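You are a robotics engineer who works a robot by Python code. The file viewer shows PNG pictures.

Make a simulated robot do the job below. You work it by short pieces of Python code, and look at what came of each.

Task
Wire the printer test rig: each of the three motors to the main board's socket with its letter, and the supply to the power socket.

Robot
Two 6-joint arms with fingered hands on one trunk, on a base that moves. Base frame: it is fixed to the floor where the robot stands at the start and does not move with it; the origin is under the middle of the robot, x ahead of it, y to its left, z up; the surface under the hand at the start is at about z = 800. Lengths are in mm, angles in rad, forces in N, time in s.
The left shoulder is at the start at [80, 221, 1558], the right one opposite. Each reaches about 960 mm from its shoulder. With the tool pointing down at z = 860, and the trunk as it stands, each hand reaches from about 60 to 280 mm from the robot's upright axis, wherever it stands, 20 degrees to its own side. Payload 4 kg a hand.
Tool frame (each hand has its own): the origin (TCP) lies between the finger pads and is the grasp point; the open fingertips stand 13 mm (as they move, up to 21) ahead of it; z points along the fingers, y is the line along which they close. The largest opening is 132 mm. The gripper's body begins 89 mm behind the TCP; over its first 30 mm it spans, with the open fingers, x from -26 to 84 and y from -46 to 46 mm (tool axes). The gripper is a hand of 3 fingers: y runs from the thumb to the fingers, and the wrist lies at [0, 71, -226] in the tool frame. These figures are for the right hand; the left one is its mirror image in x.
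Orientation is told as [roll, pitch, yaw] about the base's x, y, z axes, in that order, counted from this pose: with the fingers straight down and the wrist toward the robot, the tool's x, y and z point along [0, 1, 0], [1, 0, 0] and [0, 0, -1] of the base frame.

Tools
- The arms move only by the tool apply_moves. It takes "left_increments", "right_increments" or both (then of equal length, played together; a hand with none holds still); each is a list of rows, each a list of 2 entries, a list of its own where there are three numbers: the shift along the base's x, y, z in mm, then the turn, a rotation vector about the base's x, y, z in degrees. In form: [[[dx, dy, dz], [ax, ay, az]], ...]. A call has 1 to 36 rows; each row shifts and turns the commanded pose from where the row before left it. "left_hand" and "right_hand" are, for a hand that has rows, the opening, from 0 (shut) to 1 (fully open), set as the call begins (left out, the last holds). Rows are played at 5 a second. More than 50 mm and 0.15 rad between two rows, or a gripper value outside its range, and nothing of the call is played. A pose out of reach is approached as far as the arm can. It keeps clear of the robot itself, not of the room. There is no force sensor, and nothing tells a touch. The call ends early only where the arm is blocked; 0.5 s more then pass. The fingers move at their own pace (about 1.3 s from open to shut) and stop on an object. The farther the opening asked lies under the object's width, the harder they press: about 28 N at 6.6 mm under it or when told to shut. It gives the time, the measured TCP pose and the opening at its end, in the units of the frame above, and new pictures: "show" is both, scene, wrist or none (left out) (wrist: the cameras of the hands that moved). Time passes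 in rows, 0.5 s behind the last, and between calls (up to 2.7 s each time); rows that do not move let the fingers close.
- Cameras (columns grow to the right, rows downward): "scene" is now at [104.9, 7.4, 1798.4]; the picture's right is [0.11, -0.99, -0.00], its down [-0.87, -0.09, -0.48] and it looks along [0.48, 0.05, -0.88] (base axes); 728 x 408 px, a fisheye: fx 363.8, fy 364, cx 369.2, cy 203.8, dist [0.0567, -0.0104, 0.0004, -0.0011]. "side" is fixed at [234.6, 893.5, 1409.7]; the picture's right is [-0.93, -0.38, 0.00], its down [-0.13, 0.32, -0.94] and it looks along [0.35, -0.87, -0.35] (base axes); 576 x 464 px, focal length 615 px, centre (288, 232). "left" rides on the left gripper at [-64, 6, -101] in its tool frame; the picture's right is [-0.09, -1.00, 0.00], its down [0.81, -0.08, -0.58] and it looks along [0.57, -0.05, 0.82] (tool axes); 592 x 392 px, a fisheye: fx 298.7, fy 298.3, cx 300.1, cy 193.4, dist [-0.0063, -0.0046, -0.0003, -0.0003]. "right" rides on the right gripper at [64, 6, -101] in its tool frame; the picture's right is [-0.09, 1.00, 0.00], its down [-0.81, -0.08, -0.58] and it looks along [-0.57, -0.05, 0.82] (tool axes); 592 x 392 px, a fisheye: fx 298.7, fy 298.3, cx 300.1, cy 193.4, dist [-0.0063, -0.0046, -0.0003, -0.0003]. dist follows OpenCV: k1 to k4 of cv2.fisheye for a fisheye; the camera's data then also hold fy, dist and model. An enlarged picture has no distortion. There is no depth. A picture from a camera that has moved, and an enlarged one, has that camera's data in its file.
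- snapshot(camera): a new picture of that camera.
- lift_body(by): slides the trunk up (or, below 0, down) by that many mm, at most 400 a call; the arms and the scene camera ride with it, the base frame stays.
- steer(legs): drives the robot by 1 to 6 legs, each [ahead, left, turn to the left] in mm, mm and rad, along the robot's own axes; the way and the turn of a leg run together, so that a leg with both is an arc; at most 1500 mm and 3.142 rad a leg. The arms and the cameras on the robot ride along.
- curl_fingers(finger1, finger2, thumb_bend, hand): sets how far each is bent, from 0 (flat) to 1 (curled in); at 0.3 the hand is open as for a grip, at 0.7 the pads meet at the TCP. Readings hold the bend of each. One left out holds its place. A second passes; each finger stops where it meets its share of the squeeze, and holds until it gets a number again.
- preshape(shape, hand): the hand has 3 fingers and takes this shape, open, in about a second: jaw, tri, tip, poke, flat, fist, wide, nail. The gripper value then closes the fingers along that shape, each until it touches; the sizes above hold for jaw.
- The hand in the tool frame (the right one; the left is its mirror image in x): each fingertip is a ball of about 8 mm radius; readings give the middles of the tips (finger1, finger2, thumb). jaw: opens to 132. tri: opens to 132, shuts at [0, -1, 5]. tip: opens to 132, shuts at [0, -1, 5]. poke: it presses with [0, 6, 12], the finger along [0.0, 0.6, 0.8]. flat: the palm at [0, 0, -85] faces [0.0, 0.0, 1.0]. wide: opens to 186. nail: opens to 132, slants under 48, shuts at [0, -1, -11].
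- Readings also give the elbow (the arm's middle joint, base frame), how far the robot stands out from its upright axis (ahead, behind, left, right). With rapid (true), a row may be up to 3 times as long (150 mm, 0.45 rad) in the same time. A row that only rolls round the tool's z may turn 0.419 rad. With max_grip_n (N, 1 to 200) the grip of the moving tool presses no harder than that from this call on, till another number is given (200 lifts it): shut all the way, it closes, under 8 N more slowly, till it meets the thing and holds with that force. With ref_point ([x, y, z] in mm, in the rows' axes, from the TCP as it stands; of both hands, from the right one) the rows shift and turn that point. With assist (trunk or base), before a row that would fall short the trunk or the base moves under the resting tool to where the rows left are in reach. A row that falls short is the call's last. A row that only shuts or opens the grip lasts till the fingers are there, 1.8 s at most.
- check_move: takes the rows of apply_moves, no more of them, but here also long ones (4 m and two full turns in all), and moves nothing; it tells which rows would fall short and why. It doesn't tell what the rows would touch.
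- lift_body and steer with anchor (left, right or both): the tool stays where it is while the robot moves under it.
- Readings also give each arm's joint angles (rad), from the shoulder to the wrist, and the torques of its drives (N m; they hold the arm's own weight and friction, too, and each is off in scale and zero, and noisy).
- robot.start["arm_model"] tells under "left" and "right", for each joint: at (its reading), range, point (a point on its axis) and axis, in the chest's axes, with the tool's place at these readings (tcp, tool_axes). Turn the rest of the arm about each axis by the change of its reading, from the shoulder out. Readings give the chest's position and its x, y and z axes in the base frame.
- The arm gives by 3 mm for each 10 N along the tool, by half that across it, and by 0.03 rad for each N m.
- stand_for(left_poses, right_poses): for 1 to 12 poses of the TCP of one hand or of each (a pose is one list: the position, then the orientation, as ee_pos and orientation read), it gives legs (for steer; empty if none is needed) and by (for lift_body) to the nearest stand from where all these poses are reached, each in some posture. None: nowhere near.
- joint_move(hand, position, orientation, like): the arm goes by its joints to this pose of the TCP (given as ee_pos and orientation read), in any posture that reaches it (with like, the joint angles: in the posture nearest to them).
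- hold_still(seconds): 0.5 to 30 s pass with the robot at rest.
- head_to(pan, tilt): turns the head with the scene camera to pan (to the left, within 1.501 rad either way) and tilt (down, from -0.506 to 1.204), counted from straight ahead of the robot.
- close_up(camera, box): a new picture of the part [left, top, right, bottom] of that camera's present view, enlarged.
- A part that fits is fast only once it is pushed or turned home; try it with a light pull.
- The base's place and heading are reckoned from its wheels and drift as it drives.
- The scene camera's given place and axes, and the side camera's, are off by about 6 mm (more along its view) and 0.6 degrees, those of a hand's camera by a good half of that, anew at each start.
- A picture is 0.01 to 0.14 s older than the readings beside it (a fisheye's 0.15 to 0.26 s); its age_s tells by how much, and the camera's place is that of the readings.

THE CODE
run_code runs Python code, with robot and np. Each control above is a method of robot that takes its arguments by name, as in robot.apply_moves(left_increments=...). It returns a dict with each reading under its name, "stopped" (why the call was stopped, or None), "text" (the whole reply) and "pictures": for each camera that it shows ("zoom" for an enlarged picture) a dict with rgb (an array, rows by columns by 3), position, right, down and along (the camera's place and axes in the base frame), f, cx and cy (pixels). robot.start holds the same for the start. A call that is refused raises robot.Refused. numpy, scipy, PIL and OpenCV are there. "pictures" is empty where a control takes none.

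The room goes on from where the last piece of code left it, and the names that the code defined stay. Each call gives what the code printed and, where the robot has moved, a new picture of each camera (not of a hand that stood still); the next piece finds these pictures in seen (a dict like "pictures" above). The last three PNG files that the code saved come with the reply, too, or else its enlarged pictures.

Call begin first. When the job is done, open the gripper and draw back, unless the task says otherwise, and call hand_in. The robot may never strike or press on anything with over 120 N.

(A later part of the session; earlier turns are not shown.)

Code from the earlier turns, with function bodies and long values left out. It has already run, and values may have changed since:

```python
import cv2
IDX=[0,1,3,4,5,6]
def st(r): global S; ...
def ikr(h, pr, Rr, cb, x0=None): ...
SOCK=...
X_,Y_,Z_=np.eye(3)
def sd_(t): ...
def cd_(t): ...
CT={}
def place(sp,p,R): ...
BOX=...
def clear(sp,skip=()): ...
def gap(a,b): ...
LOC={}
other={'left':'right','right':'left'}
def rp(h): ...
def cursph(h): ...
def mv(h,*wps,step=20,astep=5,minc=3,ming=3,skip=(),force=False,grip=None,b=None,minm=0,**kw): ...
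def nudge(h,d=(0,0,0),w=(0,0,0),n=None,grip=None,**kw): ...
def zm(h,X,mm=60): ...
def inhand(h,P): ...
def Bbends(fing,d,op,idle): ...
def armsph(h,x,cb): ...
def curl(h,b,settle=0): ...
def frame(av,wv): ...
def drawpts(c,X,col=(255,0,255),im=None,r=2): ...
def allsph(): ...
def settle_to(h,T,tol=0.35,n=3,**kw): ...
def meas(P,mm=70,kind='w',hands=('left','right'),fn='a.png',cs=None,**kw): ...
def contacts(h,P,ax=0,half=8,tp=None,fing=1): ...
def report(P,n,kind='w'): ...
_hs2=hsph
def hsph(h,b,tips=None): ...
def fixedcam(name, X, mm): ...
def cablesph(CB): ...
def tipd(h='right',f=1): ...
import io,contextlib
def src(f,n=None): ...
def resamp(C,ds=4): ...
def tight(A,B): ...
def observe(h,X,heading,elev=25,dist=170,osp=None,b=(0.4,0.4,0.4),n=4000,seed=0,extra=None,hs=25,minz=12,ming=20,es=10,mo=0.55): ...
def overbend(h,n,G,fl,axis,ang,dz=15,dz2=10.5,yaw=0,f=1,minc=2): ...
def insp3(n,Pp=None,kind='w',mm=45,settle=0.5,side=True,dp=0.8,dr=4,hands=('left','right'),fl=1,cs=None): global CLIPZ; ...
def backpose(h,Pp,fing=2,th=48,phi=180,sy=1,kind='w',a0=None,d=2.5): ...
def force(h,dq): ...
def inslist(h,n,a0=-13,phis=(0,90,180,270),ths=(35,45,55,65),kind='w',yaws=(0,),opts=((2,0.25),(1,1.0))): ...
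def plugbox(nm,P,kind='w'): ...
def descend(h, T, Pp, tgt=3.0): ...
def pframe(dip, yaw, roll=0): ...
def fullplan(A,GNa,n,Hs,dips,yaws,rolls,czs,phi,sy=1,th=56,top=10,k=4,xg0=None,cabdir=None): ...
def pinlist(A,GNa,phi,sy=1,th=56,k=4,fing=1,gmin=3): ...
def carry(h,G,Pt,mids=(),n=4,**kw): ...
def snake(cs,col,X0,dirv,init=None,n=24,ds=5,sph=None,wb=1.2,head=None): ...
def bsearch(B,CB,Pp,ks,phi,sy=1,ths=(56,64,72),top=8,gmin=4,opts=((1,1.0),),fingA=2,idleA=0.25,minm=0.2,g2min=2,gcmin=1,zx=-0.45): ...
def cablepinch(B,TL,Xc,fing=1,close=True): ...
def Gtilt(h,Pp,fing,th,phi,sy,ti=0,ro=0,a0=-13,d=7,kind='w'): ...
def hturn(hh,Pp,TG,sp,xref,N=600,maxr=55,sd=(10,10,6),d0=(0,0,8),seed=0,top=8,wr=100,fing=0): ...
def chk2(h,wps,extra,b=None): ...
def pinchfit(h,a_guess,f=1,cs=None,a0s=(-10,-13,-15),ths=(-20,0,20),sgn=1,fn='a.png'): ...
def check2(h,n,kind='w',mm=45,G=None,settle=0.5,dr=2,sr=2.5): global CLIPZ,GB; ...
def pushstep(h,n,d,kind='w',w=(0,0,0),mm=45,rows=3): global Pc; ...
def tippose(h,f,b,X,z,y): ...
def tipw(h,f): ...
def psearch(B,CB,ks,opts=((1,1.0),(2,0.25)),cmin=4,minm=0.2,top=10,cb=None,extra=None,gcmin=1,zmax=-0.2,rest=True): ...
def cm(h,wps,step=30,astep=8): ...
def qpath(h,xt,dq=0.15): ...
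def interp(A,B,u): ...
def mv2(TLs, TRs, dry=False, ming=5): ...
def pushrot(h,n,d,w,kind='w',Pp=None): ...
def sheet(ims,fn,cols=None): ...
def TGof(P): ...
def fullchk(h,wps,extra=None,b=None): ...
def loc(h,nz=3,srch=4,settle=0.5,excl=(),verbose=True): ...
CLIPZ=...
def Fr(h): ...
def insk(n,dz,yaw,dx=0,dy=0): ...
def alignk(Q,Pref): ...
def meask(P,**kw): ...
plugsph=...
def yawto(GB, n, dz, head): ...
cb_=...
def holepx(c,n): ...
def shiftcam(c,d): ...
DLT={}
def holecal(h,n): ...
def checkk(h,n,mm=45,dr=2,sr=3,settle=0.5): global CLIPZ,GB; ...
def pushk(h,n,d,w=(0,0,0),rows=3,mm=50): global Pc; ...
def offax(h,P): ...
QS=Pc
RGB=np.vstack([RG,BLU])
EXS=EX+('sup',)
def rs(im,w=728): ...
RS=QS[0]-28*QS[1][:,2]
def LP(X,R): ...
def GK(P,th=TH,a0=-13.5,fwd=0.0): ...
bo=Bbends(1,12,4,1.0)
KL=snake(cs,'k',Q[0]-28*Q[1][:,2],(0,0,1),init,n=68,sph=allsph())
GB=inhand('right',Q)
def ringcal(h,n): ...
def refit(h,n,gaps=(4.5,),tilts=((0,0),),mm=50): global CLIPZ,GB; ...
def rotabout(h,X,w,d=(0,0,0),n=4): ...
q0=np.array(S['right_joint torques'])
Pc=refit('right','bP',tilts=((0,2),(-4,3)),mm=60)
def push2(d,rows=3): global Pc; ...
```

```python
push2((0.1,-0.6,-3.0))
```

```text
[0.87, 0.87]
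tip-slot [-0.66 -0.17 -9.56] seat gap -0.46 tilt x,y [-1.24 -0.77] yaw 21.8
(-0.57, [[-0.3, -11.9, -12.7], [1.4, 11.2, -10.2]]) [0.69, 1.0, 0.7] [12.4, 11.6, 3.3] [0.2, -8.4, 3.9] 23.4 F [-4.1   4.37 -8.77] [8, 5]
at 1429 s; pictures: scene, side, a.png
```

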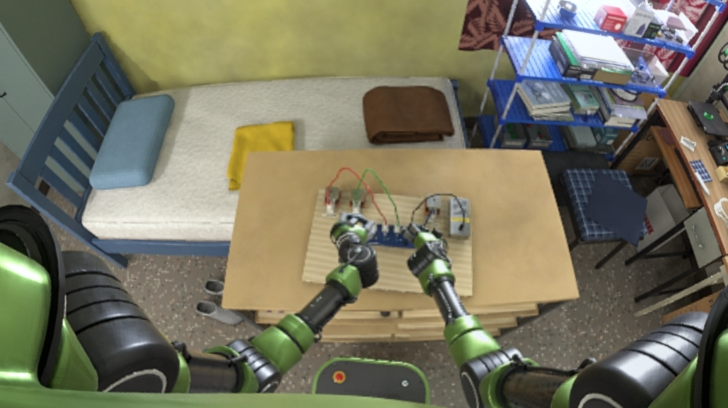

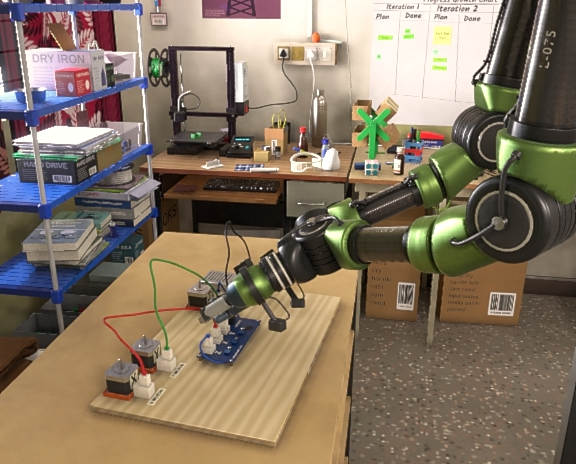

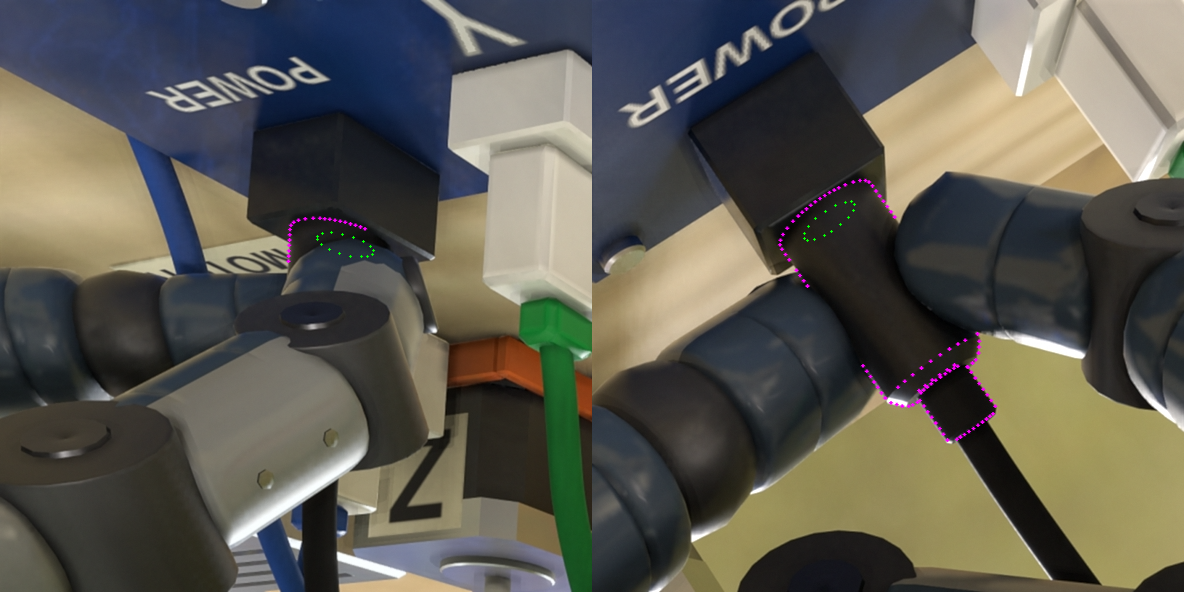

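```python
push2((0,-0.8,-2.2))
```

```text
[0.87, 0.87]
tip-slot [-2.21 -0.34 -9.78] seat gap -0.69 tilt x,y [-3.03 -0.21] yaw 21.9
(-1.33, [[-0.4, -10.5, -11.1], [3.4, 12.2, -8.1]]) [0.7, 1.0, 0.7] [11.5, 8.6, 2.2] [-0.5, -11.0, 5.1] 23.2 F [  1.82   0.05 -16.89] [12, 6]
at 1431 s; pictures: scene, side, a.png
```

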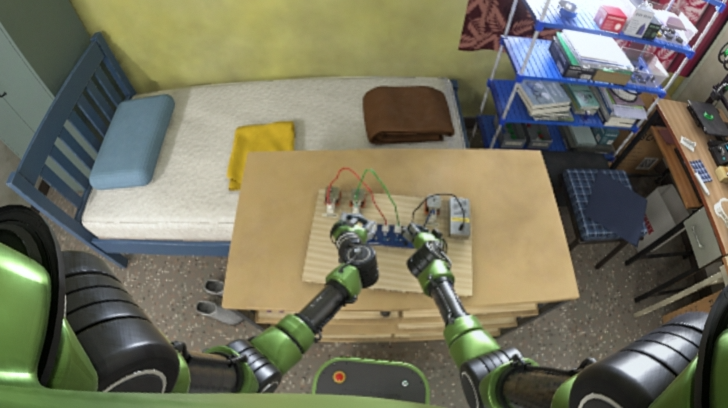

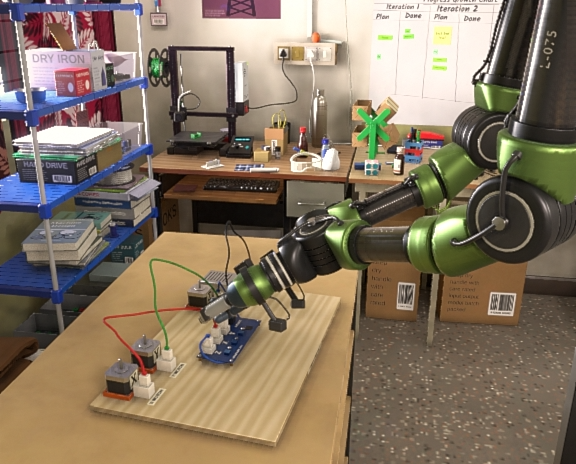

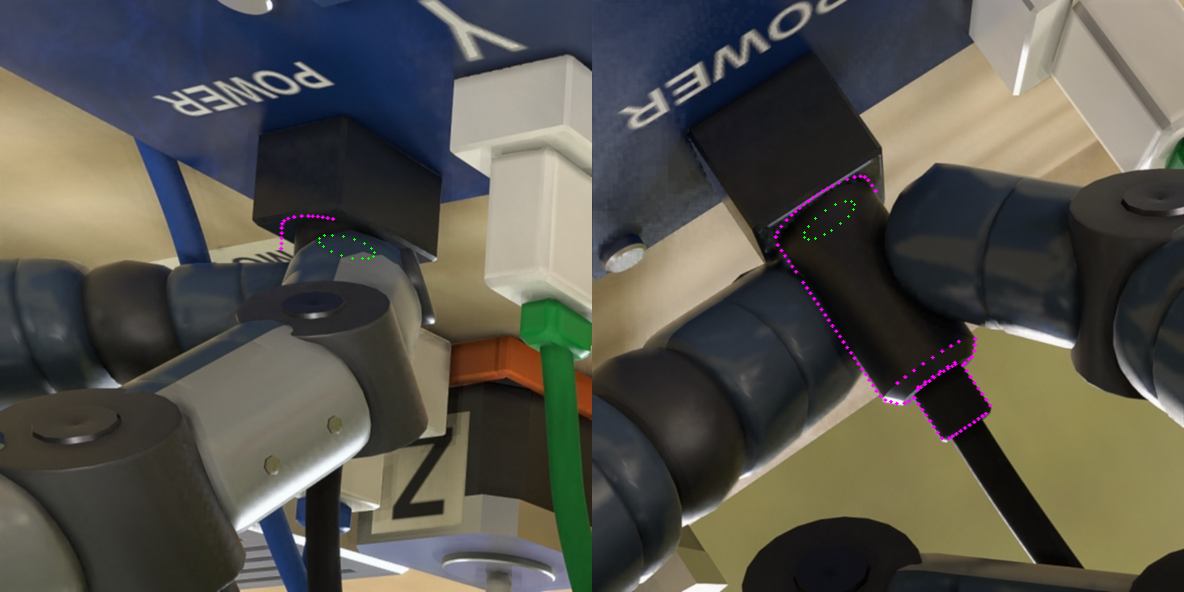

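```python
nudge('right',(0,0.4,5.0),n=3); F=Fr('right')
if F[2]<-6: nudge('right',(0,0,2.0),n=1)
p,R=rp('right'); qo=place(hsph('right',[0.645,1,0.655]),p-Z_*1,R); print(clear(qo,skip=('bP',)),round(gap(qo,RGB),1))
curl('right',[0.645,None,0.655],0.6)
Pc=refit('right','bP',gaps=(0,),tilts=((0,0),),mm=60)
print(offax('right',Pc),S['right_bend'],'F',force('right',np.array(S['right_joint torques'])-q0))
```

```text
F [ 0.69 -1.86 -5.63]
(2.6, 'plugbY') 3.6
curl right [0.64, 1.0, 0.65] [[11.3, 16.8, 5.1], [-12.6, -21.9, -43.8], [-0.6, -17.8, 3.4]]
[0.91]
tip-slot [-0.33 -0.14 -9.64] seat gap -0.54 tilt x,y [-0.8   0.47] yaw 21.9
(0.69, [[1.2, -17.8, -11.9], [-2.6, 17.8, -3.9]]) [0.64, 1.0, 0.65] F [ 2.33  1.06 -2.53]
at 1435 s; pictures: scene, right, side, a.png
```

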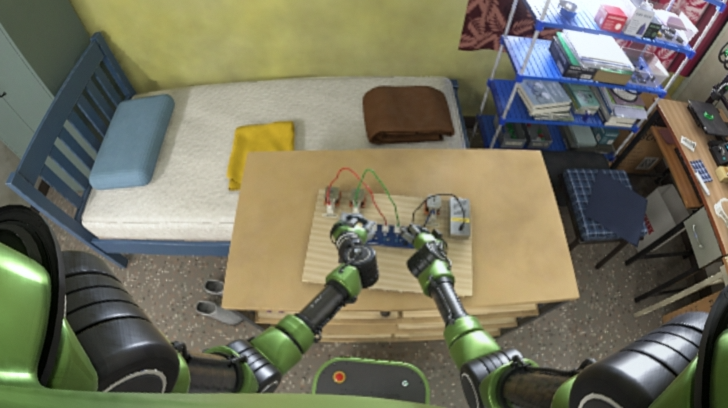

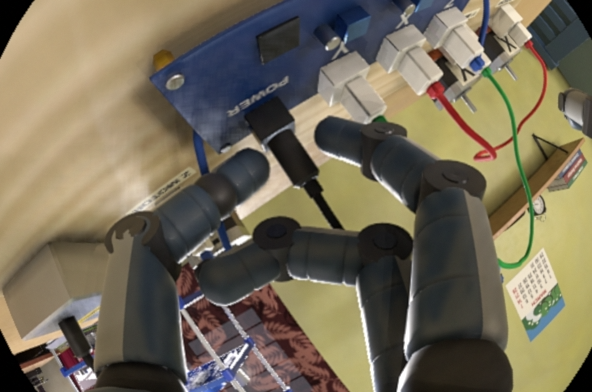

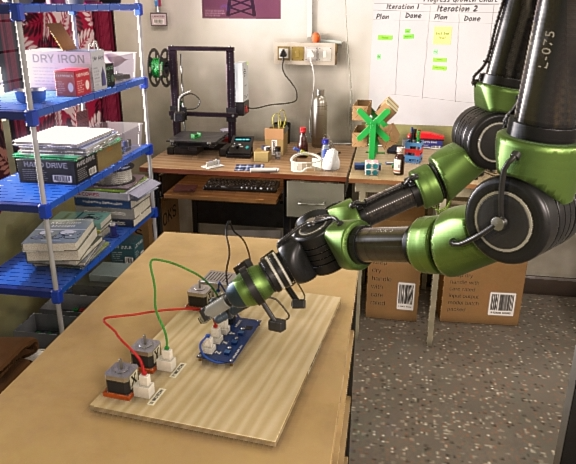

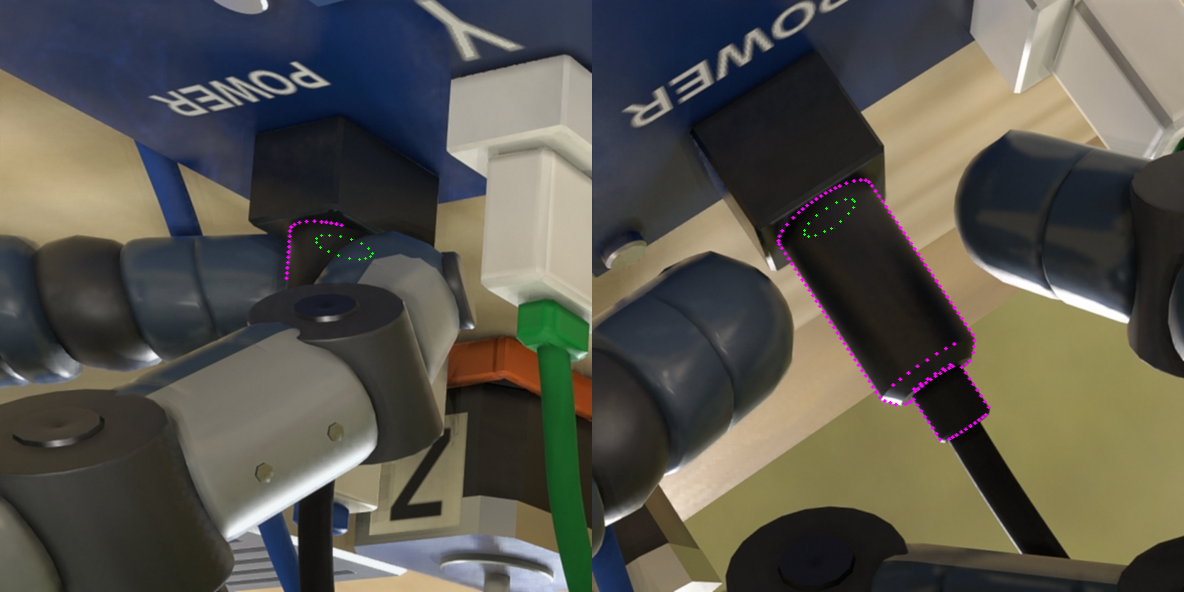

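```python
QP=Pc; p,R=rp('right')
wq=[(p-R[:,2]*8+Z_*2,R),(p-R[:,2]*25+Z_*4,R),(p-R[:,2]*50+Z_*4,R)]
PKs=np.vstack([plugsph(QP,'k'),cablesph(resamp(np.array([QP[0]+[0,0,28],QP[0]+[3,0,80]]),5))])
r_=fullchk('right',wq,np.vstack([RGB,PKs]))
mv('right',*wq,step=6,minc=1)
BOX['plugbP']=[-6.5,6.5,-80.5,-67.5,835,858]; BOX['relbP']=[-4,4,-78,-70,835,870]
EXA=EXS+('bP',); EX=EXA
loc('right',excl=EXA); loc('left',settle=0,excl=EXA)
src(insp3)
sheet([zm(h,SOCK['bP']+[0,0,12],60)['rgb'] for h in ('left','right')]+[rs(fixedcam('side',(20,-120,900),300)['rgb'],592)],'a.png',3)
```

```text
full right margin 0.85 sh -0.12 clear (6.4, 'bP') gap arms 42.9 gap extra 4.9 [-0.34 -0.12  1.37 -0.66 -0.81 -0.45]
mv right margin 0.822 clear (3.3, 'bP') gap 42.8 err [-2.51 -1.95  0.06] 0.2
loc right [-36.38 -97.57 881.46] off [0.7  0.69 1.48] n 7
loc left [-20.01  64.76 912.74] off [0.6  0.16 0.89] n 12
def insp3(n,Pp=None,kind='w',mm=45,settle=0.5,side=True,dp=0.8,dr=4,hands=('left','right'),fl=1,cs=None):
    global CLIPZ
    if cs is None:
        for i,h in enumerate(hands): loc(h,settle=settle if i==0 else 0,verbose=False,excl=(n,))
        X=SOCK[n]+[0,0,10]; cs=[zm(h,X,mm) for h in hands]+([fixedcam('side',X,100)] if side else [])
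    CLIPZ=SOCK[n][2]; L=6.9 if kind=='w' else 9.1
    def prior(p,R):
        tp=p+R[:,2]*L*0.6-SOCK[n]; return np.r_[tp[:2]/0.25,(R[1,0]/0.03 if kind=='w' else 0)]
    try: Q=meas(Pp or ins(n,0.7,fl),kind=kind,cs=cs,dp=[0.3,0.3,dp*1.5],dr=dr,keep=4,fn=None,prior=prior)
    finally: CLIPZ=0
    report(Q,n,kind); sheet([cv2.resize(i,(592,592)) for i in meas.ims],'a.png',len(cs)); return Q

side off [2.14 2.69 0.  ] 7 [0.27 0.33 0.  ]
at 1438 s; pictures: scene, right, side, a.png
```

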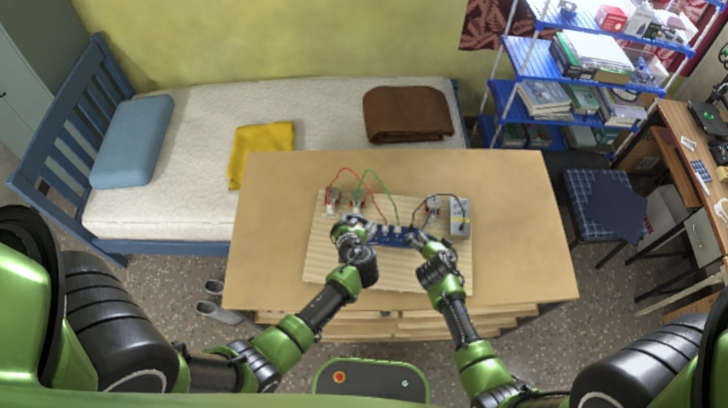

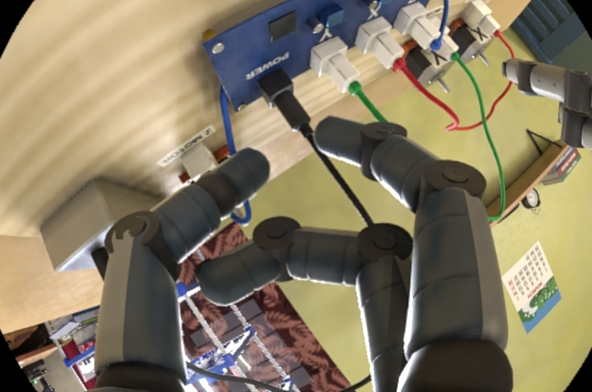

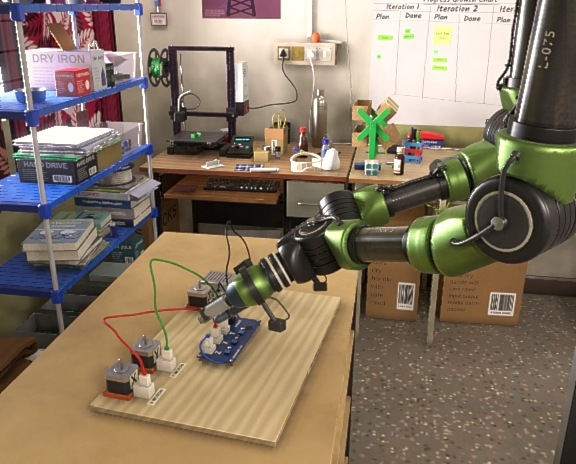

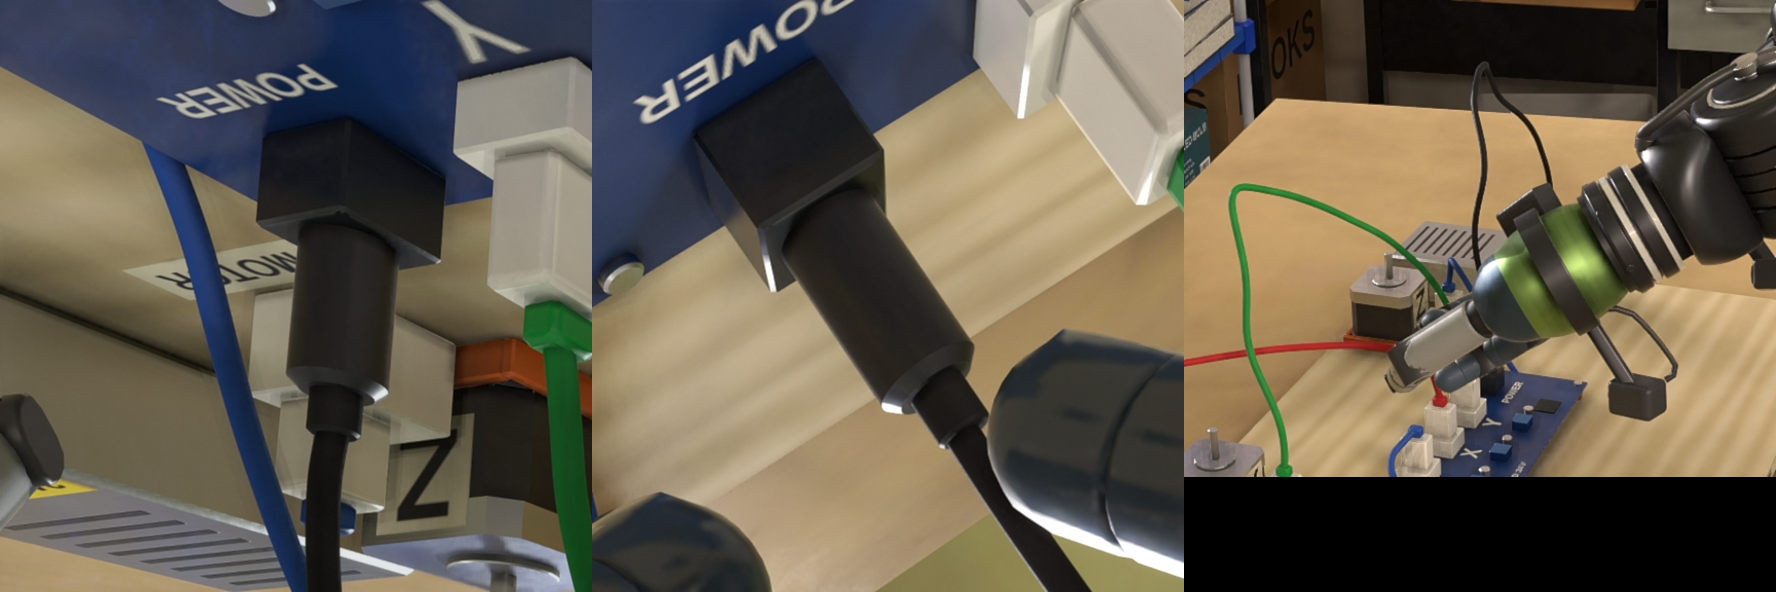

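```python
QP=insp3('bP',Pp=insk('bP',0,22),kind='k',side=False); i1=meas.ims
Q1=insp3('bY',fl=-1,side=False,settle=0); i2=meas.ims
Q2=insp3('bX',fl=-1,side=False,settle=0); i3=meas.ims
sheet([cv2.resize(i,(480,480)) for i in i1+i2+i3],'a.png',4)
```

```text
multifit [np.float32(0.93), np.float32(0.93), np.float32(0.93), np.float32(0.93), np.float32(0.93), np.float32(0.93)] p [  0.42 -73.96 834.52] w [0.807, 0.59, 0.006] a [-0.006, 0.019, -1.0] spread [0.02 0.01 0.01]
tip-slot [ 0.38  0.17 -9.64] seat gap -0.54 tilt x,y [-0.34  1.06] yaw 36.2
multifit [np.float32(0.84), np.float32(0.84), np.float32(0.84), np.float32(0.84), np.float32(0.84), np.float32(0.84)] p [  0.05 -35.82 831.77] w [1.0, -0.027, -0.005] a [-0.005, -0.001, -1.0] spread [0.   0.01 0.  ]
tip-slot [ 0.03  0.17 -7.3 ] seat gap -0.4 tilt x,y [-0.26 -0.03] yaw -1.6
multifit [np.float32(0.8), np.float32(0.8), np.float32(0.8), np.float32(0.8), np.float32(0.8), np.float32(0.8)] p [  0.08   0.12 831.87] w [0.999, -0.038, -0.021] a [-0.021, -0.002, -1.0] spread [0.01 0.   0.  ]
tip-slot [-0.07  0.1  -7.16] seat gap -0.26 tilt x,y [-1.19 -0.13] yaw -2.2
sheet scaled 0.938
at 1438 s; pictures: scene, side, a.png
```

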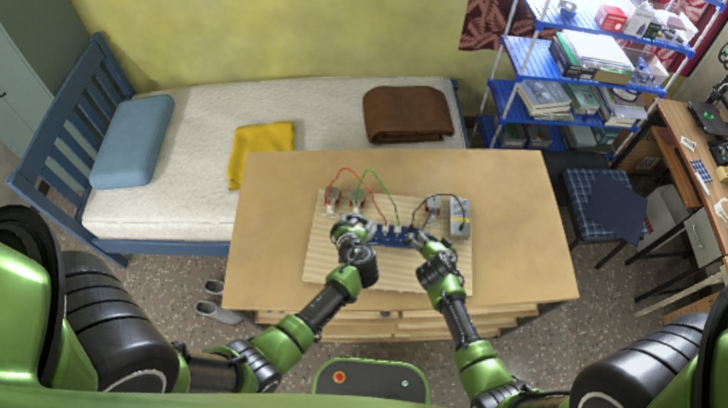

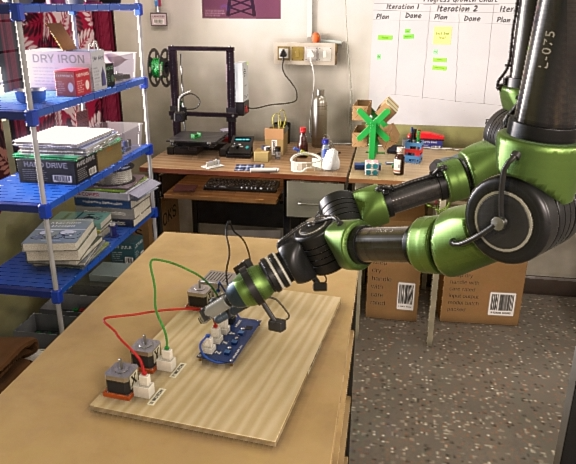

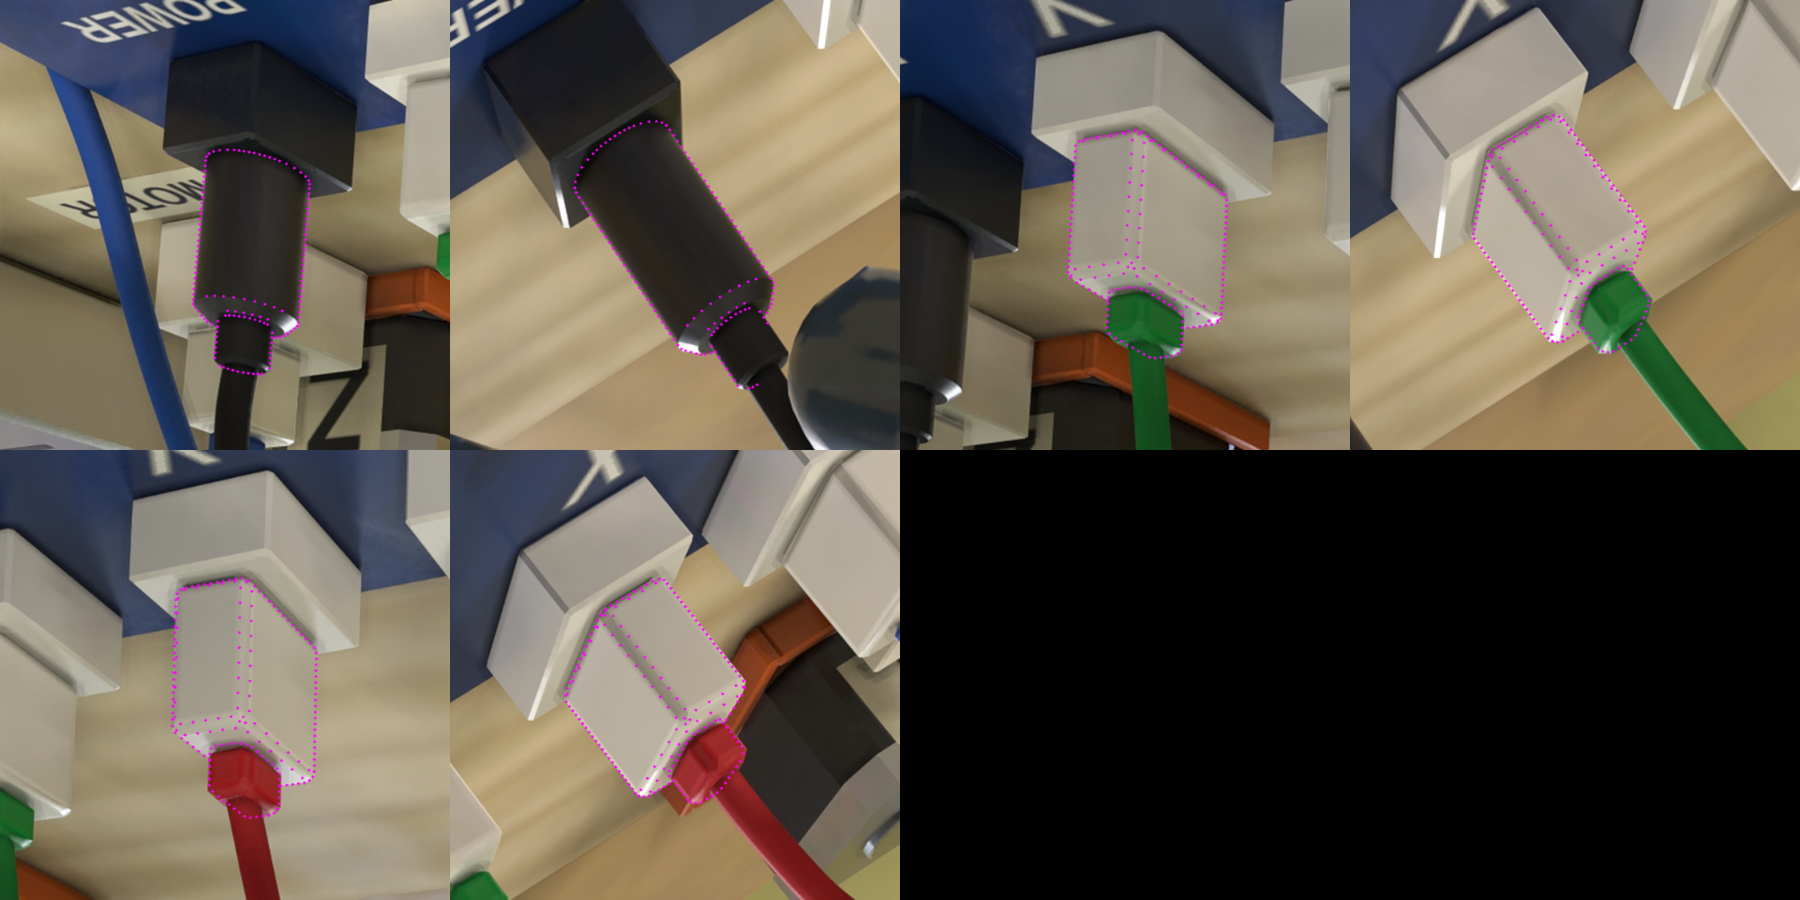

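```python
Xw=np.array([20,-140,930.]); cs=[fixedcam('side',Xw,260),zm('right',Xw,240),fixedcam('scene',Xw,280),zm('left',Xw,240)]
init=KL[1:].copy(); init[:,2]-=np.linspace(32,0,len(init)); init[:,0]+=np.linspace(9,0,len(init))
KL2=snake(cs,'k',QP[0]-28*QP[1][:,2],(0,0,1),np.vstack([init,RS]),n=70,sph=allsph()); print(np.round(KL2[::4]).tolist())
sheet([rs(drawpts(c,KL2[::2],(255,0,255)),592) for c in cs],'a.png',2)
KS=cablesph(KL2)
Ps=(QS[0],frame(QS[1][:,2],[cd_(28),sd_(28),0]))
TG=GK(Ps,a0=-14.5); pre=(TG[0]-TG[1][:,2]*30,TG[1]); print(pre[0],ikr('right',*pre,cb_(),np.array(S['right_joint angles'])[IDX]))
p,R=rp('right'); wq=[(p+[-22,-15,14],R),(np.array([-60,-175,905.]),interp((p,R),pre,0.6)[1]),(np.array([-42,-238,895.]),pre[1]),pre]
r_=fullchk('right',wq,np.vstack([RGB,KS]),b=bo); cm('right',wq)
```

```text
side off [2.12 2.75 0.  ] 7 [0.27 0.33 0.  ]
scene off [ 7.73 -4.21  0.  ] 5 [0.73 0.91 0.  ]
snake cost 105.6 visible 156
[[1.0, -74.0, 863.0], [1.0, -75.0, 883.0], [4.0, -74.0, 904.0], [4.0, -74.0, 925.0], [2.0, -76.0, 945.0], [1.0, -83.0, 965.0], [6.0, -91.0, 984.0], [14.0, -105.0, 998.0], [22.0, -123.0, 1004.0], [28.0, -143.0, 1003.0], [32.0, -162.0, 997.0], [34.0, -178.0, 984.0], [36.0, -188.0, 967.0], [27.0, -200.0, 954.0], [17.0, -209.0, 938.0], [11.0, -216.0, 919.0], [8.0, -221.0, 899.0], [10.0, -222.0, 879.0]]
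[  -9.59 -239.92  883.09] (array([ 0.17, -0.08,  1.33, -0.23, -0.53, -1.28]), np.float64(1.0347466147576605))
full right margin 0.9 sh -0.25 clear (12.7, 'plugsup') gap arms 57.3 gap extra 16.4 [ 0.17 -0.08  1.33 -0.23 -0.53 -1.28]
10 every row is in reach
right fingertips at the last pose, as now bent (base frame): [[742.0, -201.0, 881.0], [739.0, -263.0, 907.0], [760.0, -233.0, 873.0]]
at 1438 s; pictures: scene, side, a.png
```

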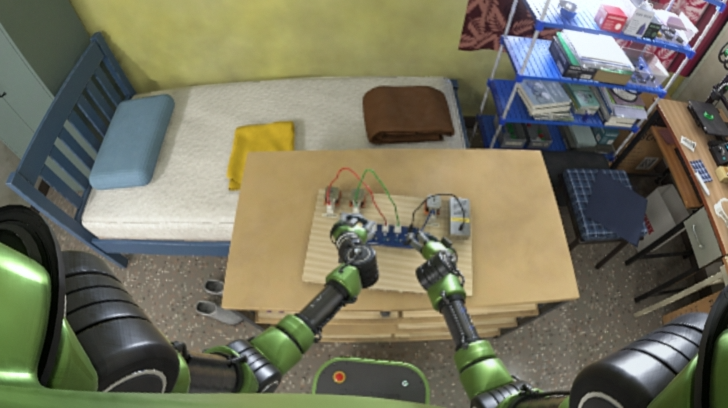

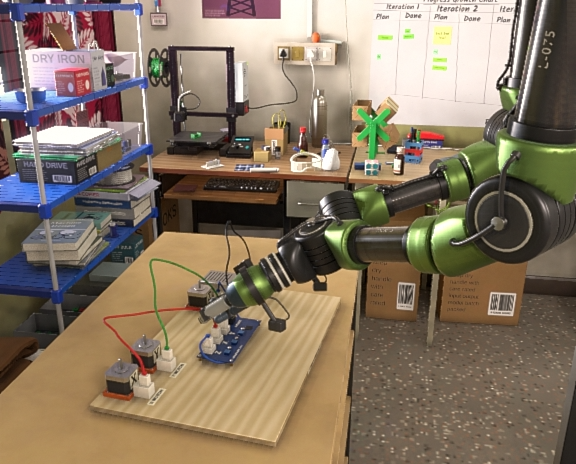

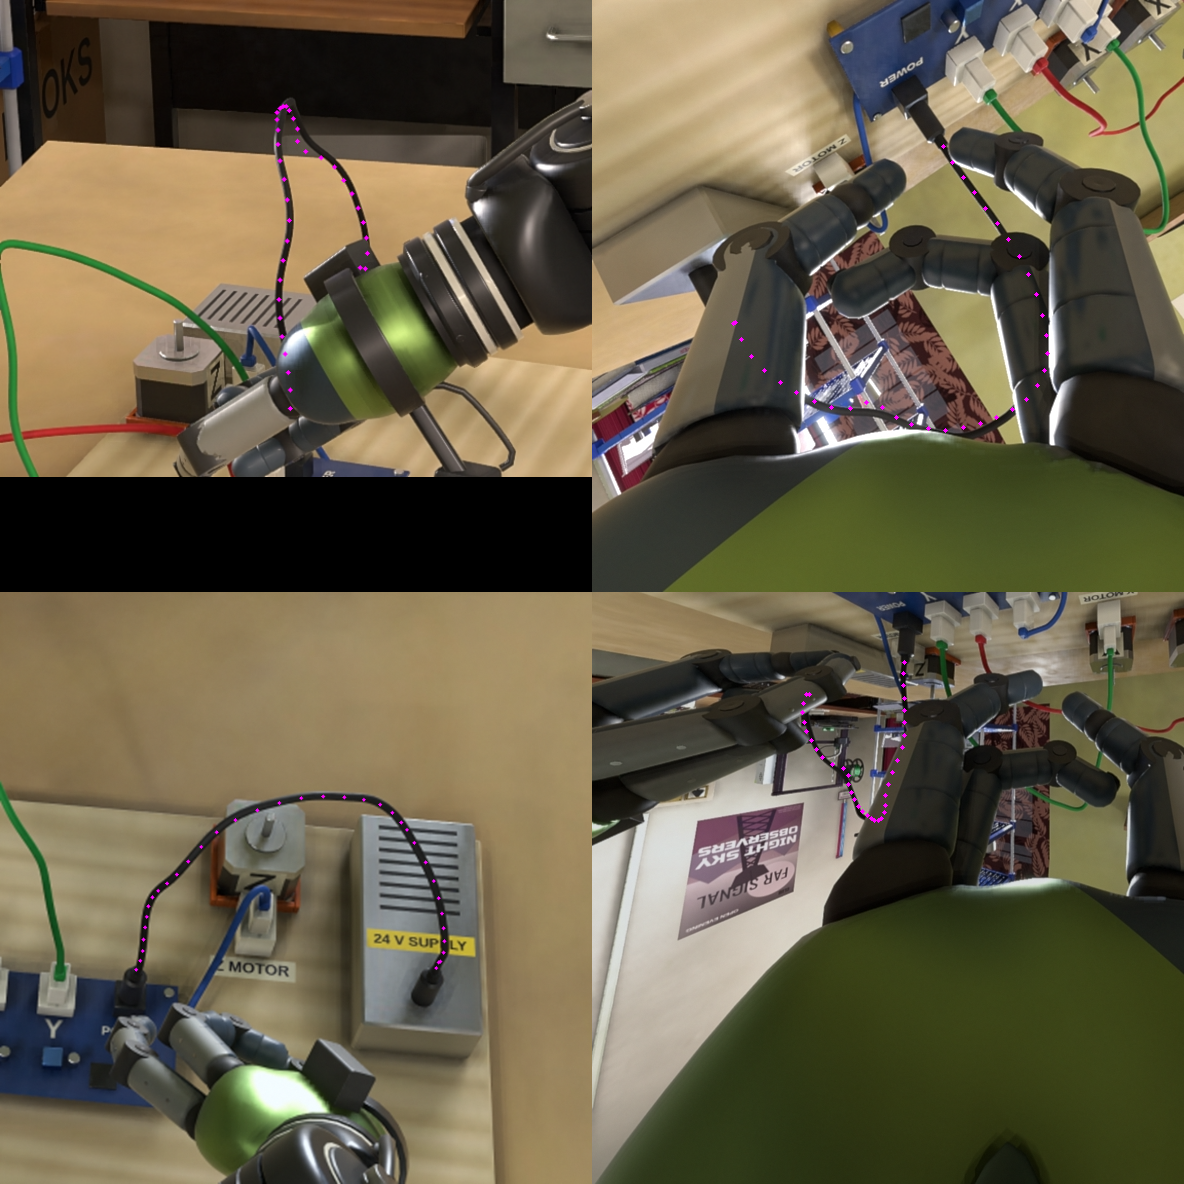

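```python
mv('right',*wq,step=15,astep=5)
loc('right',excl=EXA)
osp=np.vstack([place(_hs2('right',Bbends(1,12,0,1.0)),*TG)]); AR=armsph('right',np.array(S['right_joint angles'])[IDX],cb_())
pts=np.array([SOCK['sup']+[6*cd_(a),6*sd_(a),z] for a in (60,100,140,180) for z in (0.5,2)])
cands=[]
for sd in (1,2):
    o=observe('left',pts,118,16,180,osp=osp,extra=np.vstack([KS,RGB,cursph('right'),AR]),b=(0.66,1.0,0.67),n=6000,hs=10,es=4,ming=22,minz=16,mo=0.3,seed=sd); print(o[0],o[0]+o[1]@CT['left'],o[1][:,2]); cands.append(o)
sheet([zm('right',SOCK['sup']+[0,0,12],60)['rgb']],'a.png',1)
```

```text
mv right margin 0.903 clear (13.5, 'plugsup') gap 57.3 err [-0.66 -2.55  1.8 ] 0.1
loc right [  -9.26 -241.75  884.69] off [0.4  0.76 0.93] n 6
observe 322 [118.28  20.38 201.79   1.  ] [-0.77  0.26  0.81 -1.72 -0.61 -0.51] 0.51
[ -19.83 -151.22  878.53] [-82.78 -52.85 915.5 ] [ 0.51 -0.46 -0.73]
observe 352 [118.18  16.21 190.13   1.  ] [-0.44  0.26  0.75 -1.25  0.65 -0.91] 0.45
[-107.36 -176.45  915.99] [-79.39 -58.51 898.31] [-0.21 -0.89 -0.4 ]
at 1443 s; pictures: scene, right, side, a.png
```

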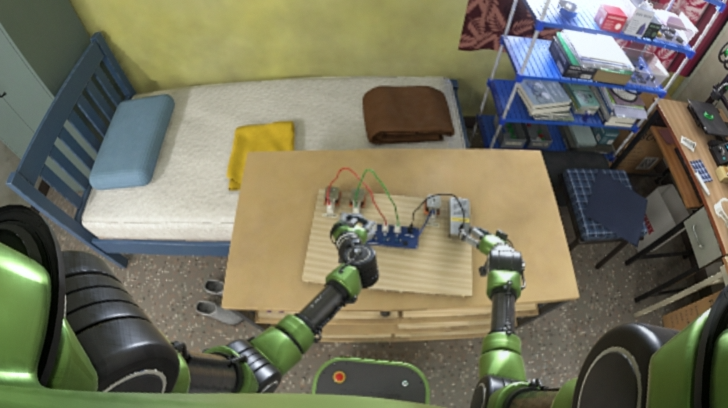

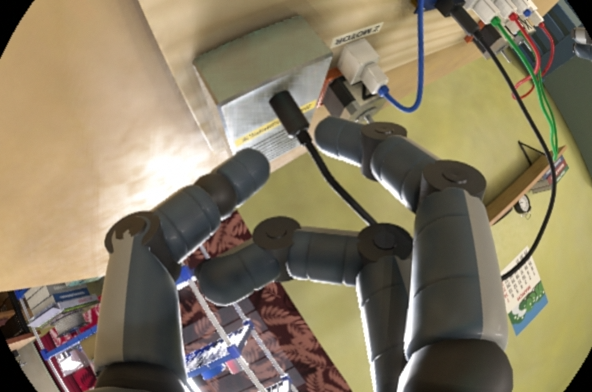

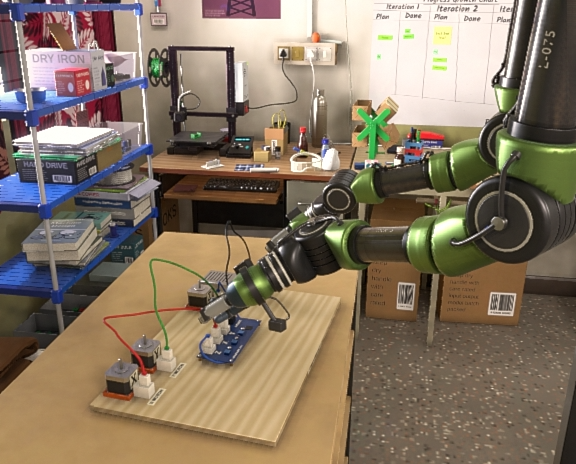

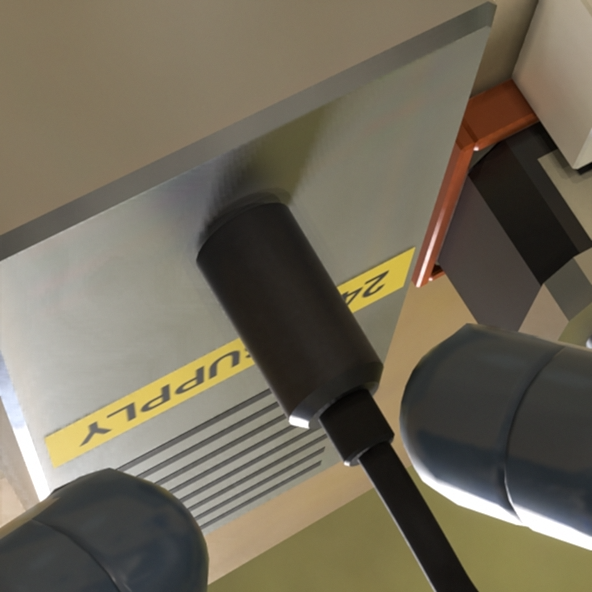

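```python
cands=[]
for sd in (1,2,3):
    o=observe('left',pts,120,17,230,osp=osp,extra=np.vstack([KS,RGB,cursph('right'),AR]),b=(0.66,1.0,0.67),n=6000,hs=9,es=4,ming=36,minz=28,mo=0.3,seed=sd); print(o[0],o[0]+o[1]@CT['left'],o[1][:,2]); cands.append(o)
print(np.round(np.array(S['left_joint angles'])[IDX],2))
```

```text
observe 772 [124.82  17.45 257.82   1.  ] [-0.74 -0.02  1.19 -1.74 -0.5  -0.31] 0.89
[ -72.66 -123.38  913.41] [-133.61  -17.52  922.55] [ 0.51 -0.64 -0.58]
observe 791 [125.74  18.05 215.5    1.  ] [-0.89  0.31  0.56 -2.11 -0.95 -0.3 ] 0.26
[ -41.86 -146.13  875.72] [-112.86  -53.14  912.01] [ 0.7  -0.34 -0.63]
observe 760 [124.34  18.05 244.1    1.  ] [-0.77  0.04  1.09 -1.91 -0.37 -0.62] 0.79
[ -91.67 -134.98  871.17] [-124.11  -27.8   920.85] [ 0.41 -0.49 -0.77]
[-0.55 -0.07  1.35 -1.19 -1.   -0.5 ]
at 1443 s; pictures: none, as the robot has not moved
```

```python
o=cands[0]; Tt=(o[0]+[4,-6,-2],o[1]); p,R=rp('left')
wl=[(p+[-55,0,8],R),(np.array([-85,-20,920.]),interp((p,R),Tt,0.5)[1]),Tt]
r_=fullchk('left',wl,np.vstack([RGB,KS])); r2=fullchk('left',wl,AR); cm('left',wl)
if r_[0]>0.2 and r_[1]>-0.33 and r_[3]>20 and r_[4]>20 and r2[4]>25:
    mv('left',*wl,step=18,astep=5)
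    QS2=insp3('sup',Pp=Ps,kind='k',side=False)
    print([len(LOC[k]['ob']) for k in LOC])
```

```text
full left margin 0.86 sh -0.19 clear (44.4, 'loopZ') gap arms 70.3 gap extra 37.3 [-0.75  0.01  1.16 -1.76 -0.5  -0.29]
full left margin 0.86 sh -0.19 clear (44.4, 'loopZ') gap arms 70.3 gap extra 140.2 [-0.75  0.01  1.16 -1.76 -0.5  -0.29]
9 every row is in reach
left fingertips at the last pose, as now bent (base frame): [[672.0, -118.0, 895.0], [676.0, -86.0, 952.0], [697.0, -110.0, 913.0]]
mv left margin 0.86 clear (44.4, 'loopZ') gap 70.3 err [-0.29  0.9   1.39] 0.3
loc left [ -67.83 -129.06  912.95] off [ 0.23 -0.26  0.59] n 2
multifit [np.float32(0.93), np.float32(0.93), np.float32(0.93), np.float32(0.93), np.float32(0.93), np.float32(0.93)] p [   9.93 -223.35  844.18] w [0.828, 0.56, -0.019] a [-0.029, 0.009, -1.0] spread [0.04 0.03 0.02]
tip-slot [ 0.68 -0.09 -8.89] seat gap 0.21 tilt x,y [-1.66  0.5 ] yaw 34.0
[6, 2]
at 1447 s; pictures: scene, left, side, a.png
```

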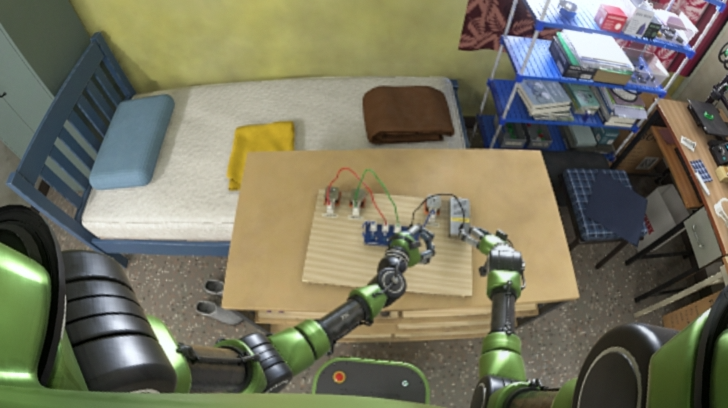

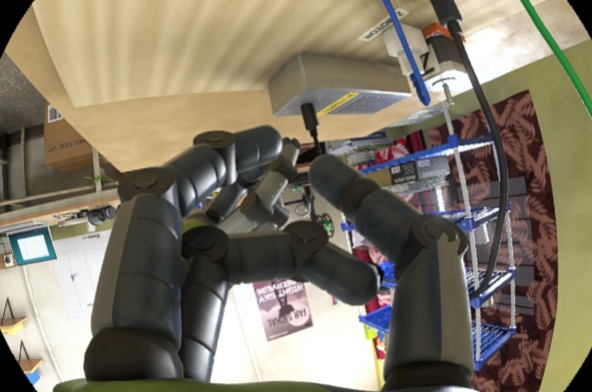

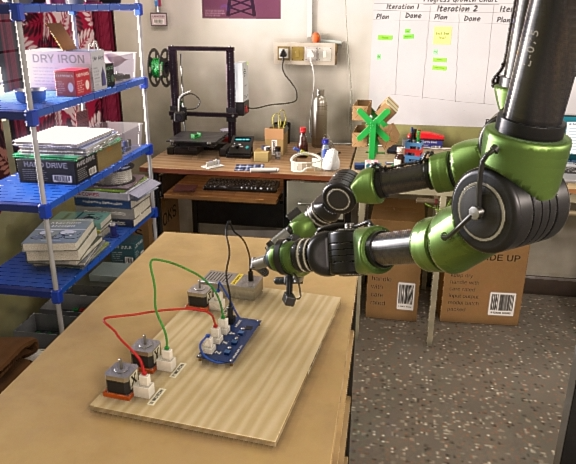

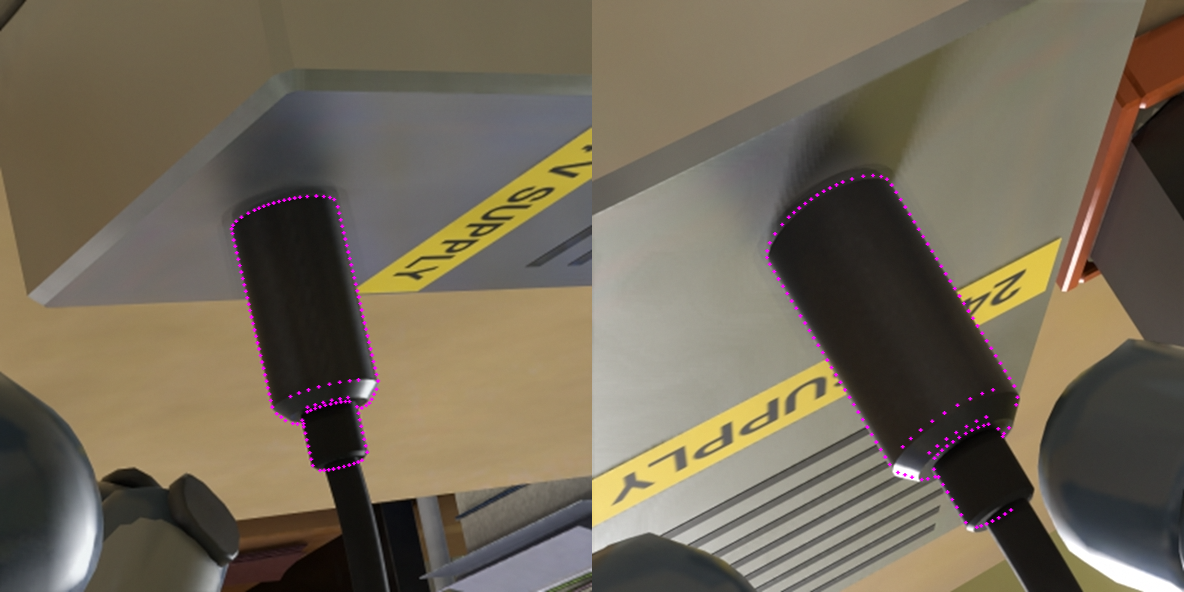

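```python
DLT['left']=np.zeros(3); DLT['right']=np.zeros(3)
def refit(h,n,gaps=(4.5,),tilts=((0,0),),mm=50):
    global CLIPZ,GB
    ex=EXA; loc(h,verbose=False,settle=0.5,excl=ex); loc(other[h],settle=0,verbose=False,excl=ex)
    for k in LOC: LOC[k]['off']=LOC[k]['off']+DLT[k]; LOC[k]['p']=LOC[k]['p']+DLT[k]; LOC[k]['c']=shiftcam(LOC[k]['c'],DLT[k])
    cs=[zm(k,SOCK[n]+[0,0,12],mm) for k in('left','right')]; CLIPZ=SOCK[n][2]; res=[]
    try:
        for g in gaps:
            for tx,ty in tilts:
                a=np.array([sd_(tx),sd_(ty),-1.]); a/=np.linalg.norm(a); P0=(SOCK[n]+OFFS-a*g,frame(a,Pc[1][:,0])); buf=io.StringIO()
                with contextlib.redirect_stdout(buf): Q=meask(P0,cs=cs,dp=0.5,dr=4,keep=2,fn=None,sp=0.9,sr=6)
                res.append((float(buf.getvalue().split('np.float32(')[1].split(')')[0]),Q,meas.ims))
    finally: CLIPZ=0
    res.sort(key=lambda r:-r[0]); print([r[0] for r in res]); Q=res[0][1]
    sheet(res[0][2],'a.png'); report(Q,n,'k'); GB=inhand(h,Q); return Q
OFFS=np.array([0.7,-0.1,0])
Pc=(QS2[0],frame(QS2[1][:,2],[cd_(28),sd_(28),0]))
curl('right',[0.65,None,0.66],0.5)
TG=GK(Pc,a0=-16,fwd=1.0); print(clear(place(hsph('right',S['right_bend']),*TG),skip=('plugsup','relsup')))
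mv('right',(TG[0]-TG[1][:,2]*16,TG[1]),step=5,skip=('plugsup','relsup')); loc('right',excl=EXA,verbose=False)
mv('right',(TG[0]-TG[1][:,2]*5,TG[1]),step=4,skip=('plugsup','relsup'),minc=1); loc('right',excl=EXA,verbose=False)
settle_to('right',TG,tol=0.4,n=1,excl=EXA)
Pc=refit('right','sup',gaps=(0.2,),tilts=((-1.5,0.5),),mm=60); print(contacts('right',Pc,ax=1,half=5.5)); print(offax('right',Pc))
```

```text
curl right [0.65, 1.0, 0.66] [[11.2, 15.6, 5.4], [-12.6, -21.9, -43.8], [0.2, -15.7, 3.8]]
(4.1, 'sup')
mv right margin 0.965 clear (13.1, 'sup') gap 63.0 err [-0.77  1.05 -1.07] 0.2
mv right margin 0.914 clear (6.9, 'sup') gap 59.8 err [-2.27 -0.91 -0.6 ] 0.1
settled right [-0.34 -0.48 -0.5 ]
[0.92]
tip-slot [ 0.05 -0.24 -8.51] seat gap 0.59 tilt x,y [-2.02  0.36] yaw 28.0
[[  1.81 -12.8  -15.57  10.69]
 [  1.2   13.8  -14.67 -13.05]]
(-1.6, [[3.0, -17.1, -17.6], [0.2, 16.1, -13.8]])
at 1453 s; pictures: scene, right, side, a.png
```

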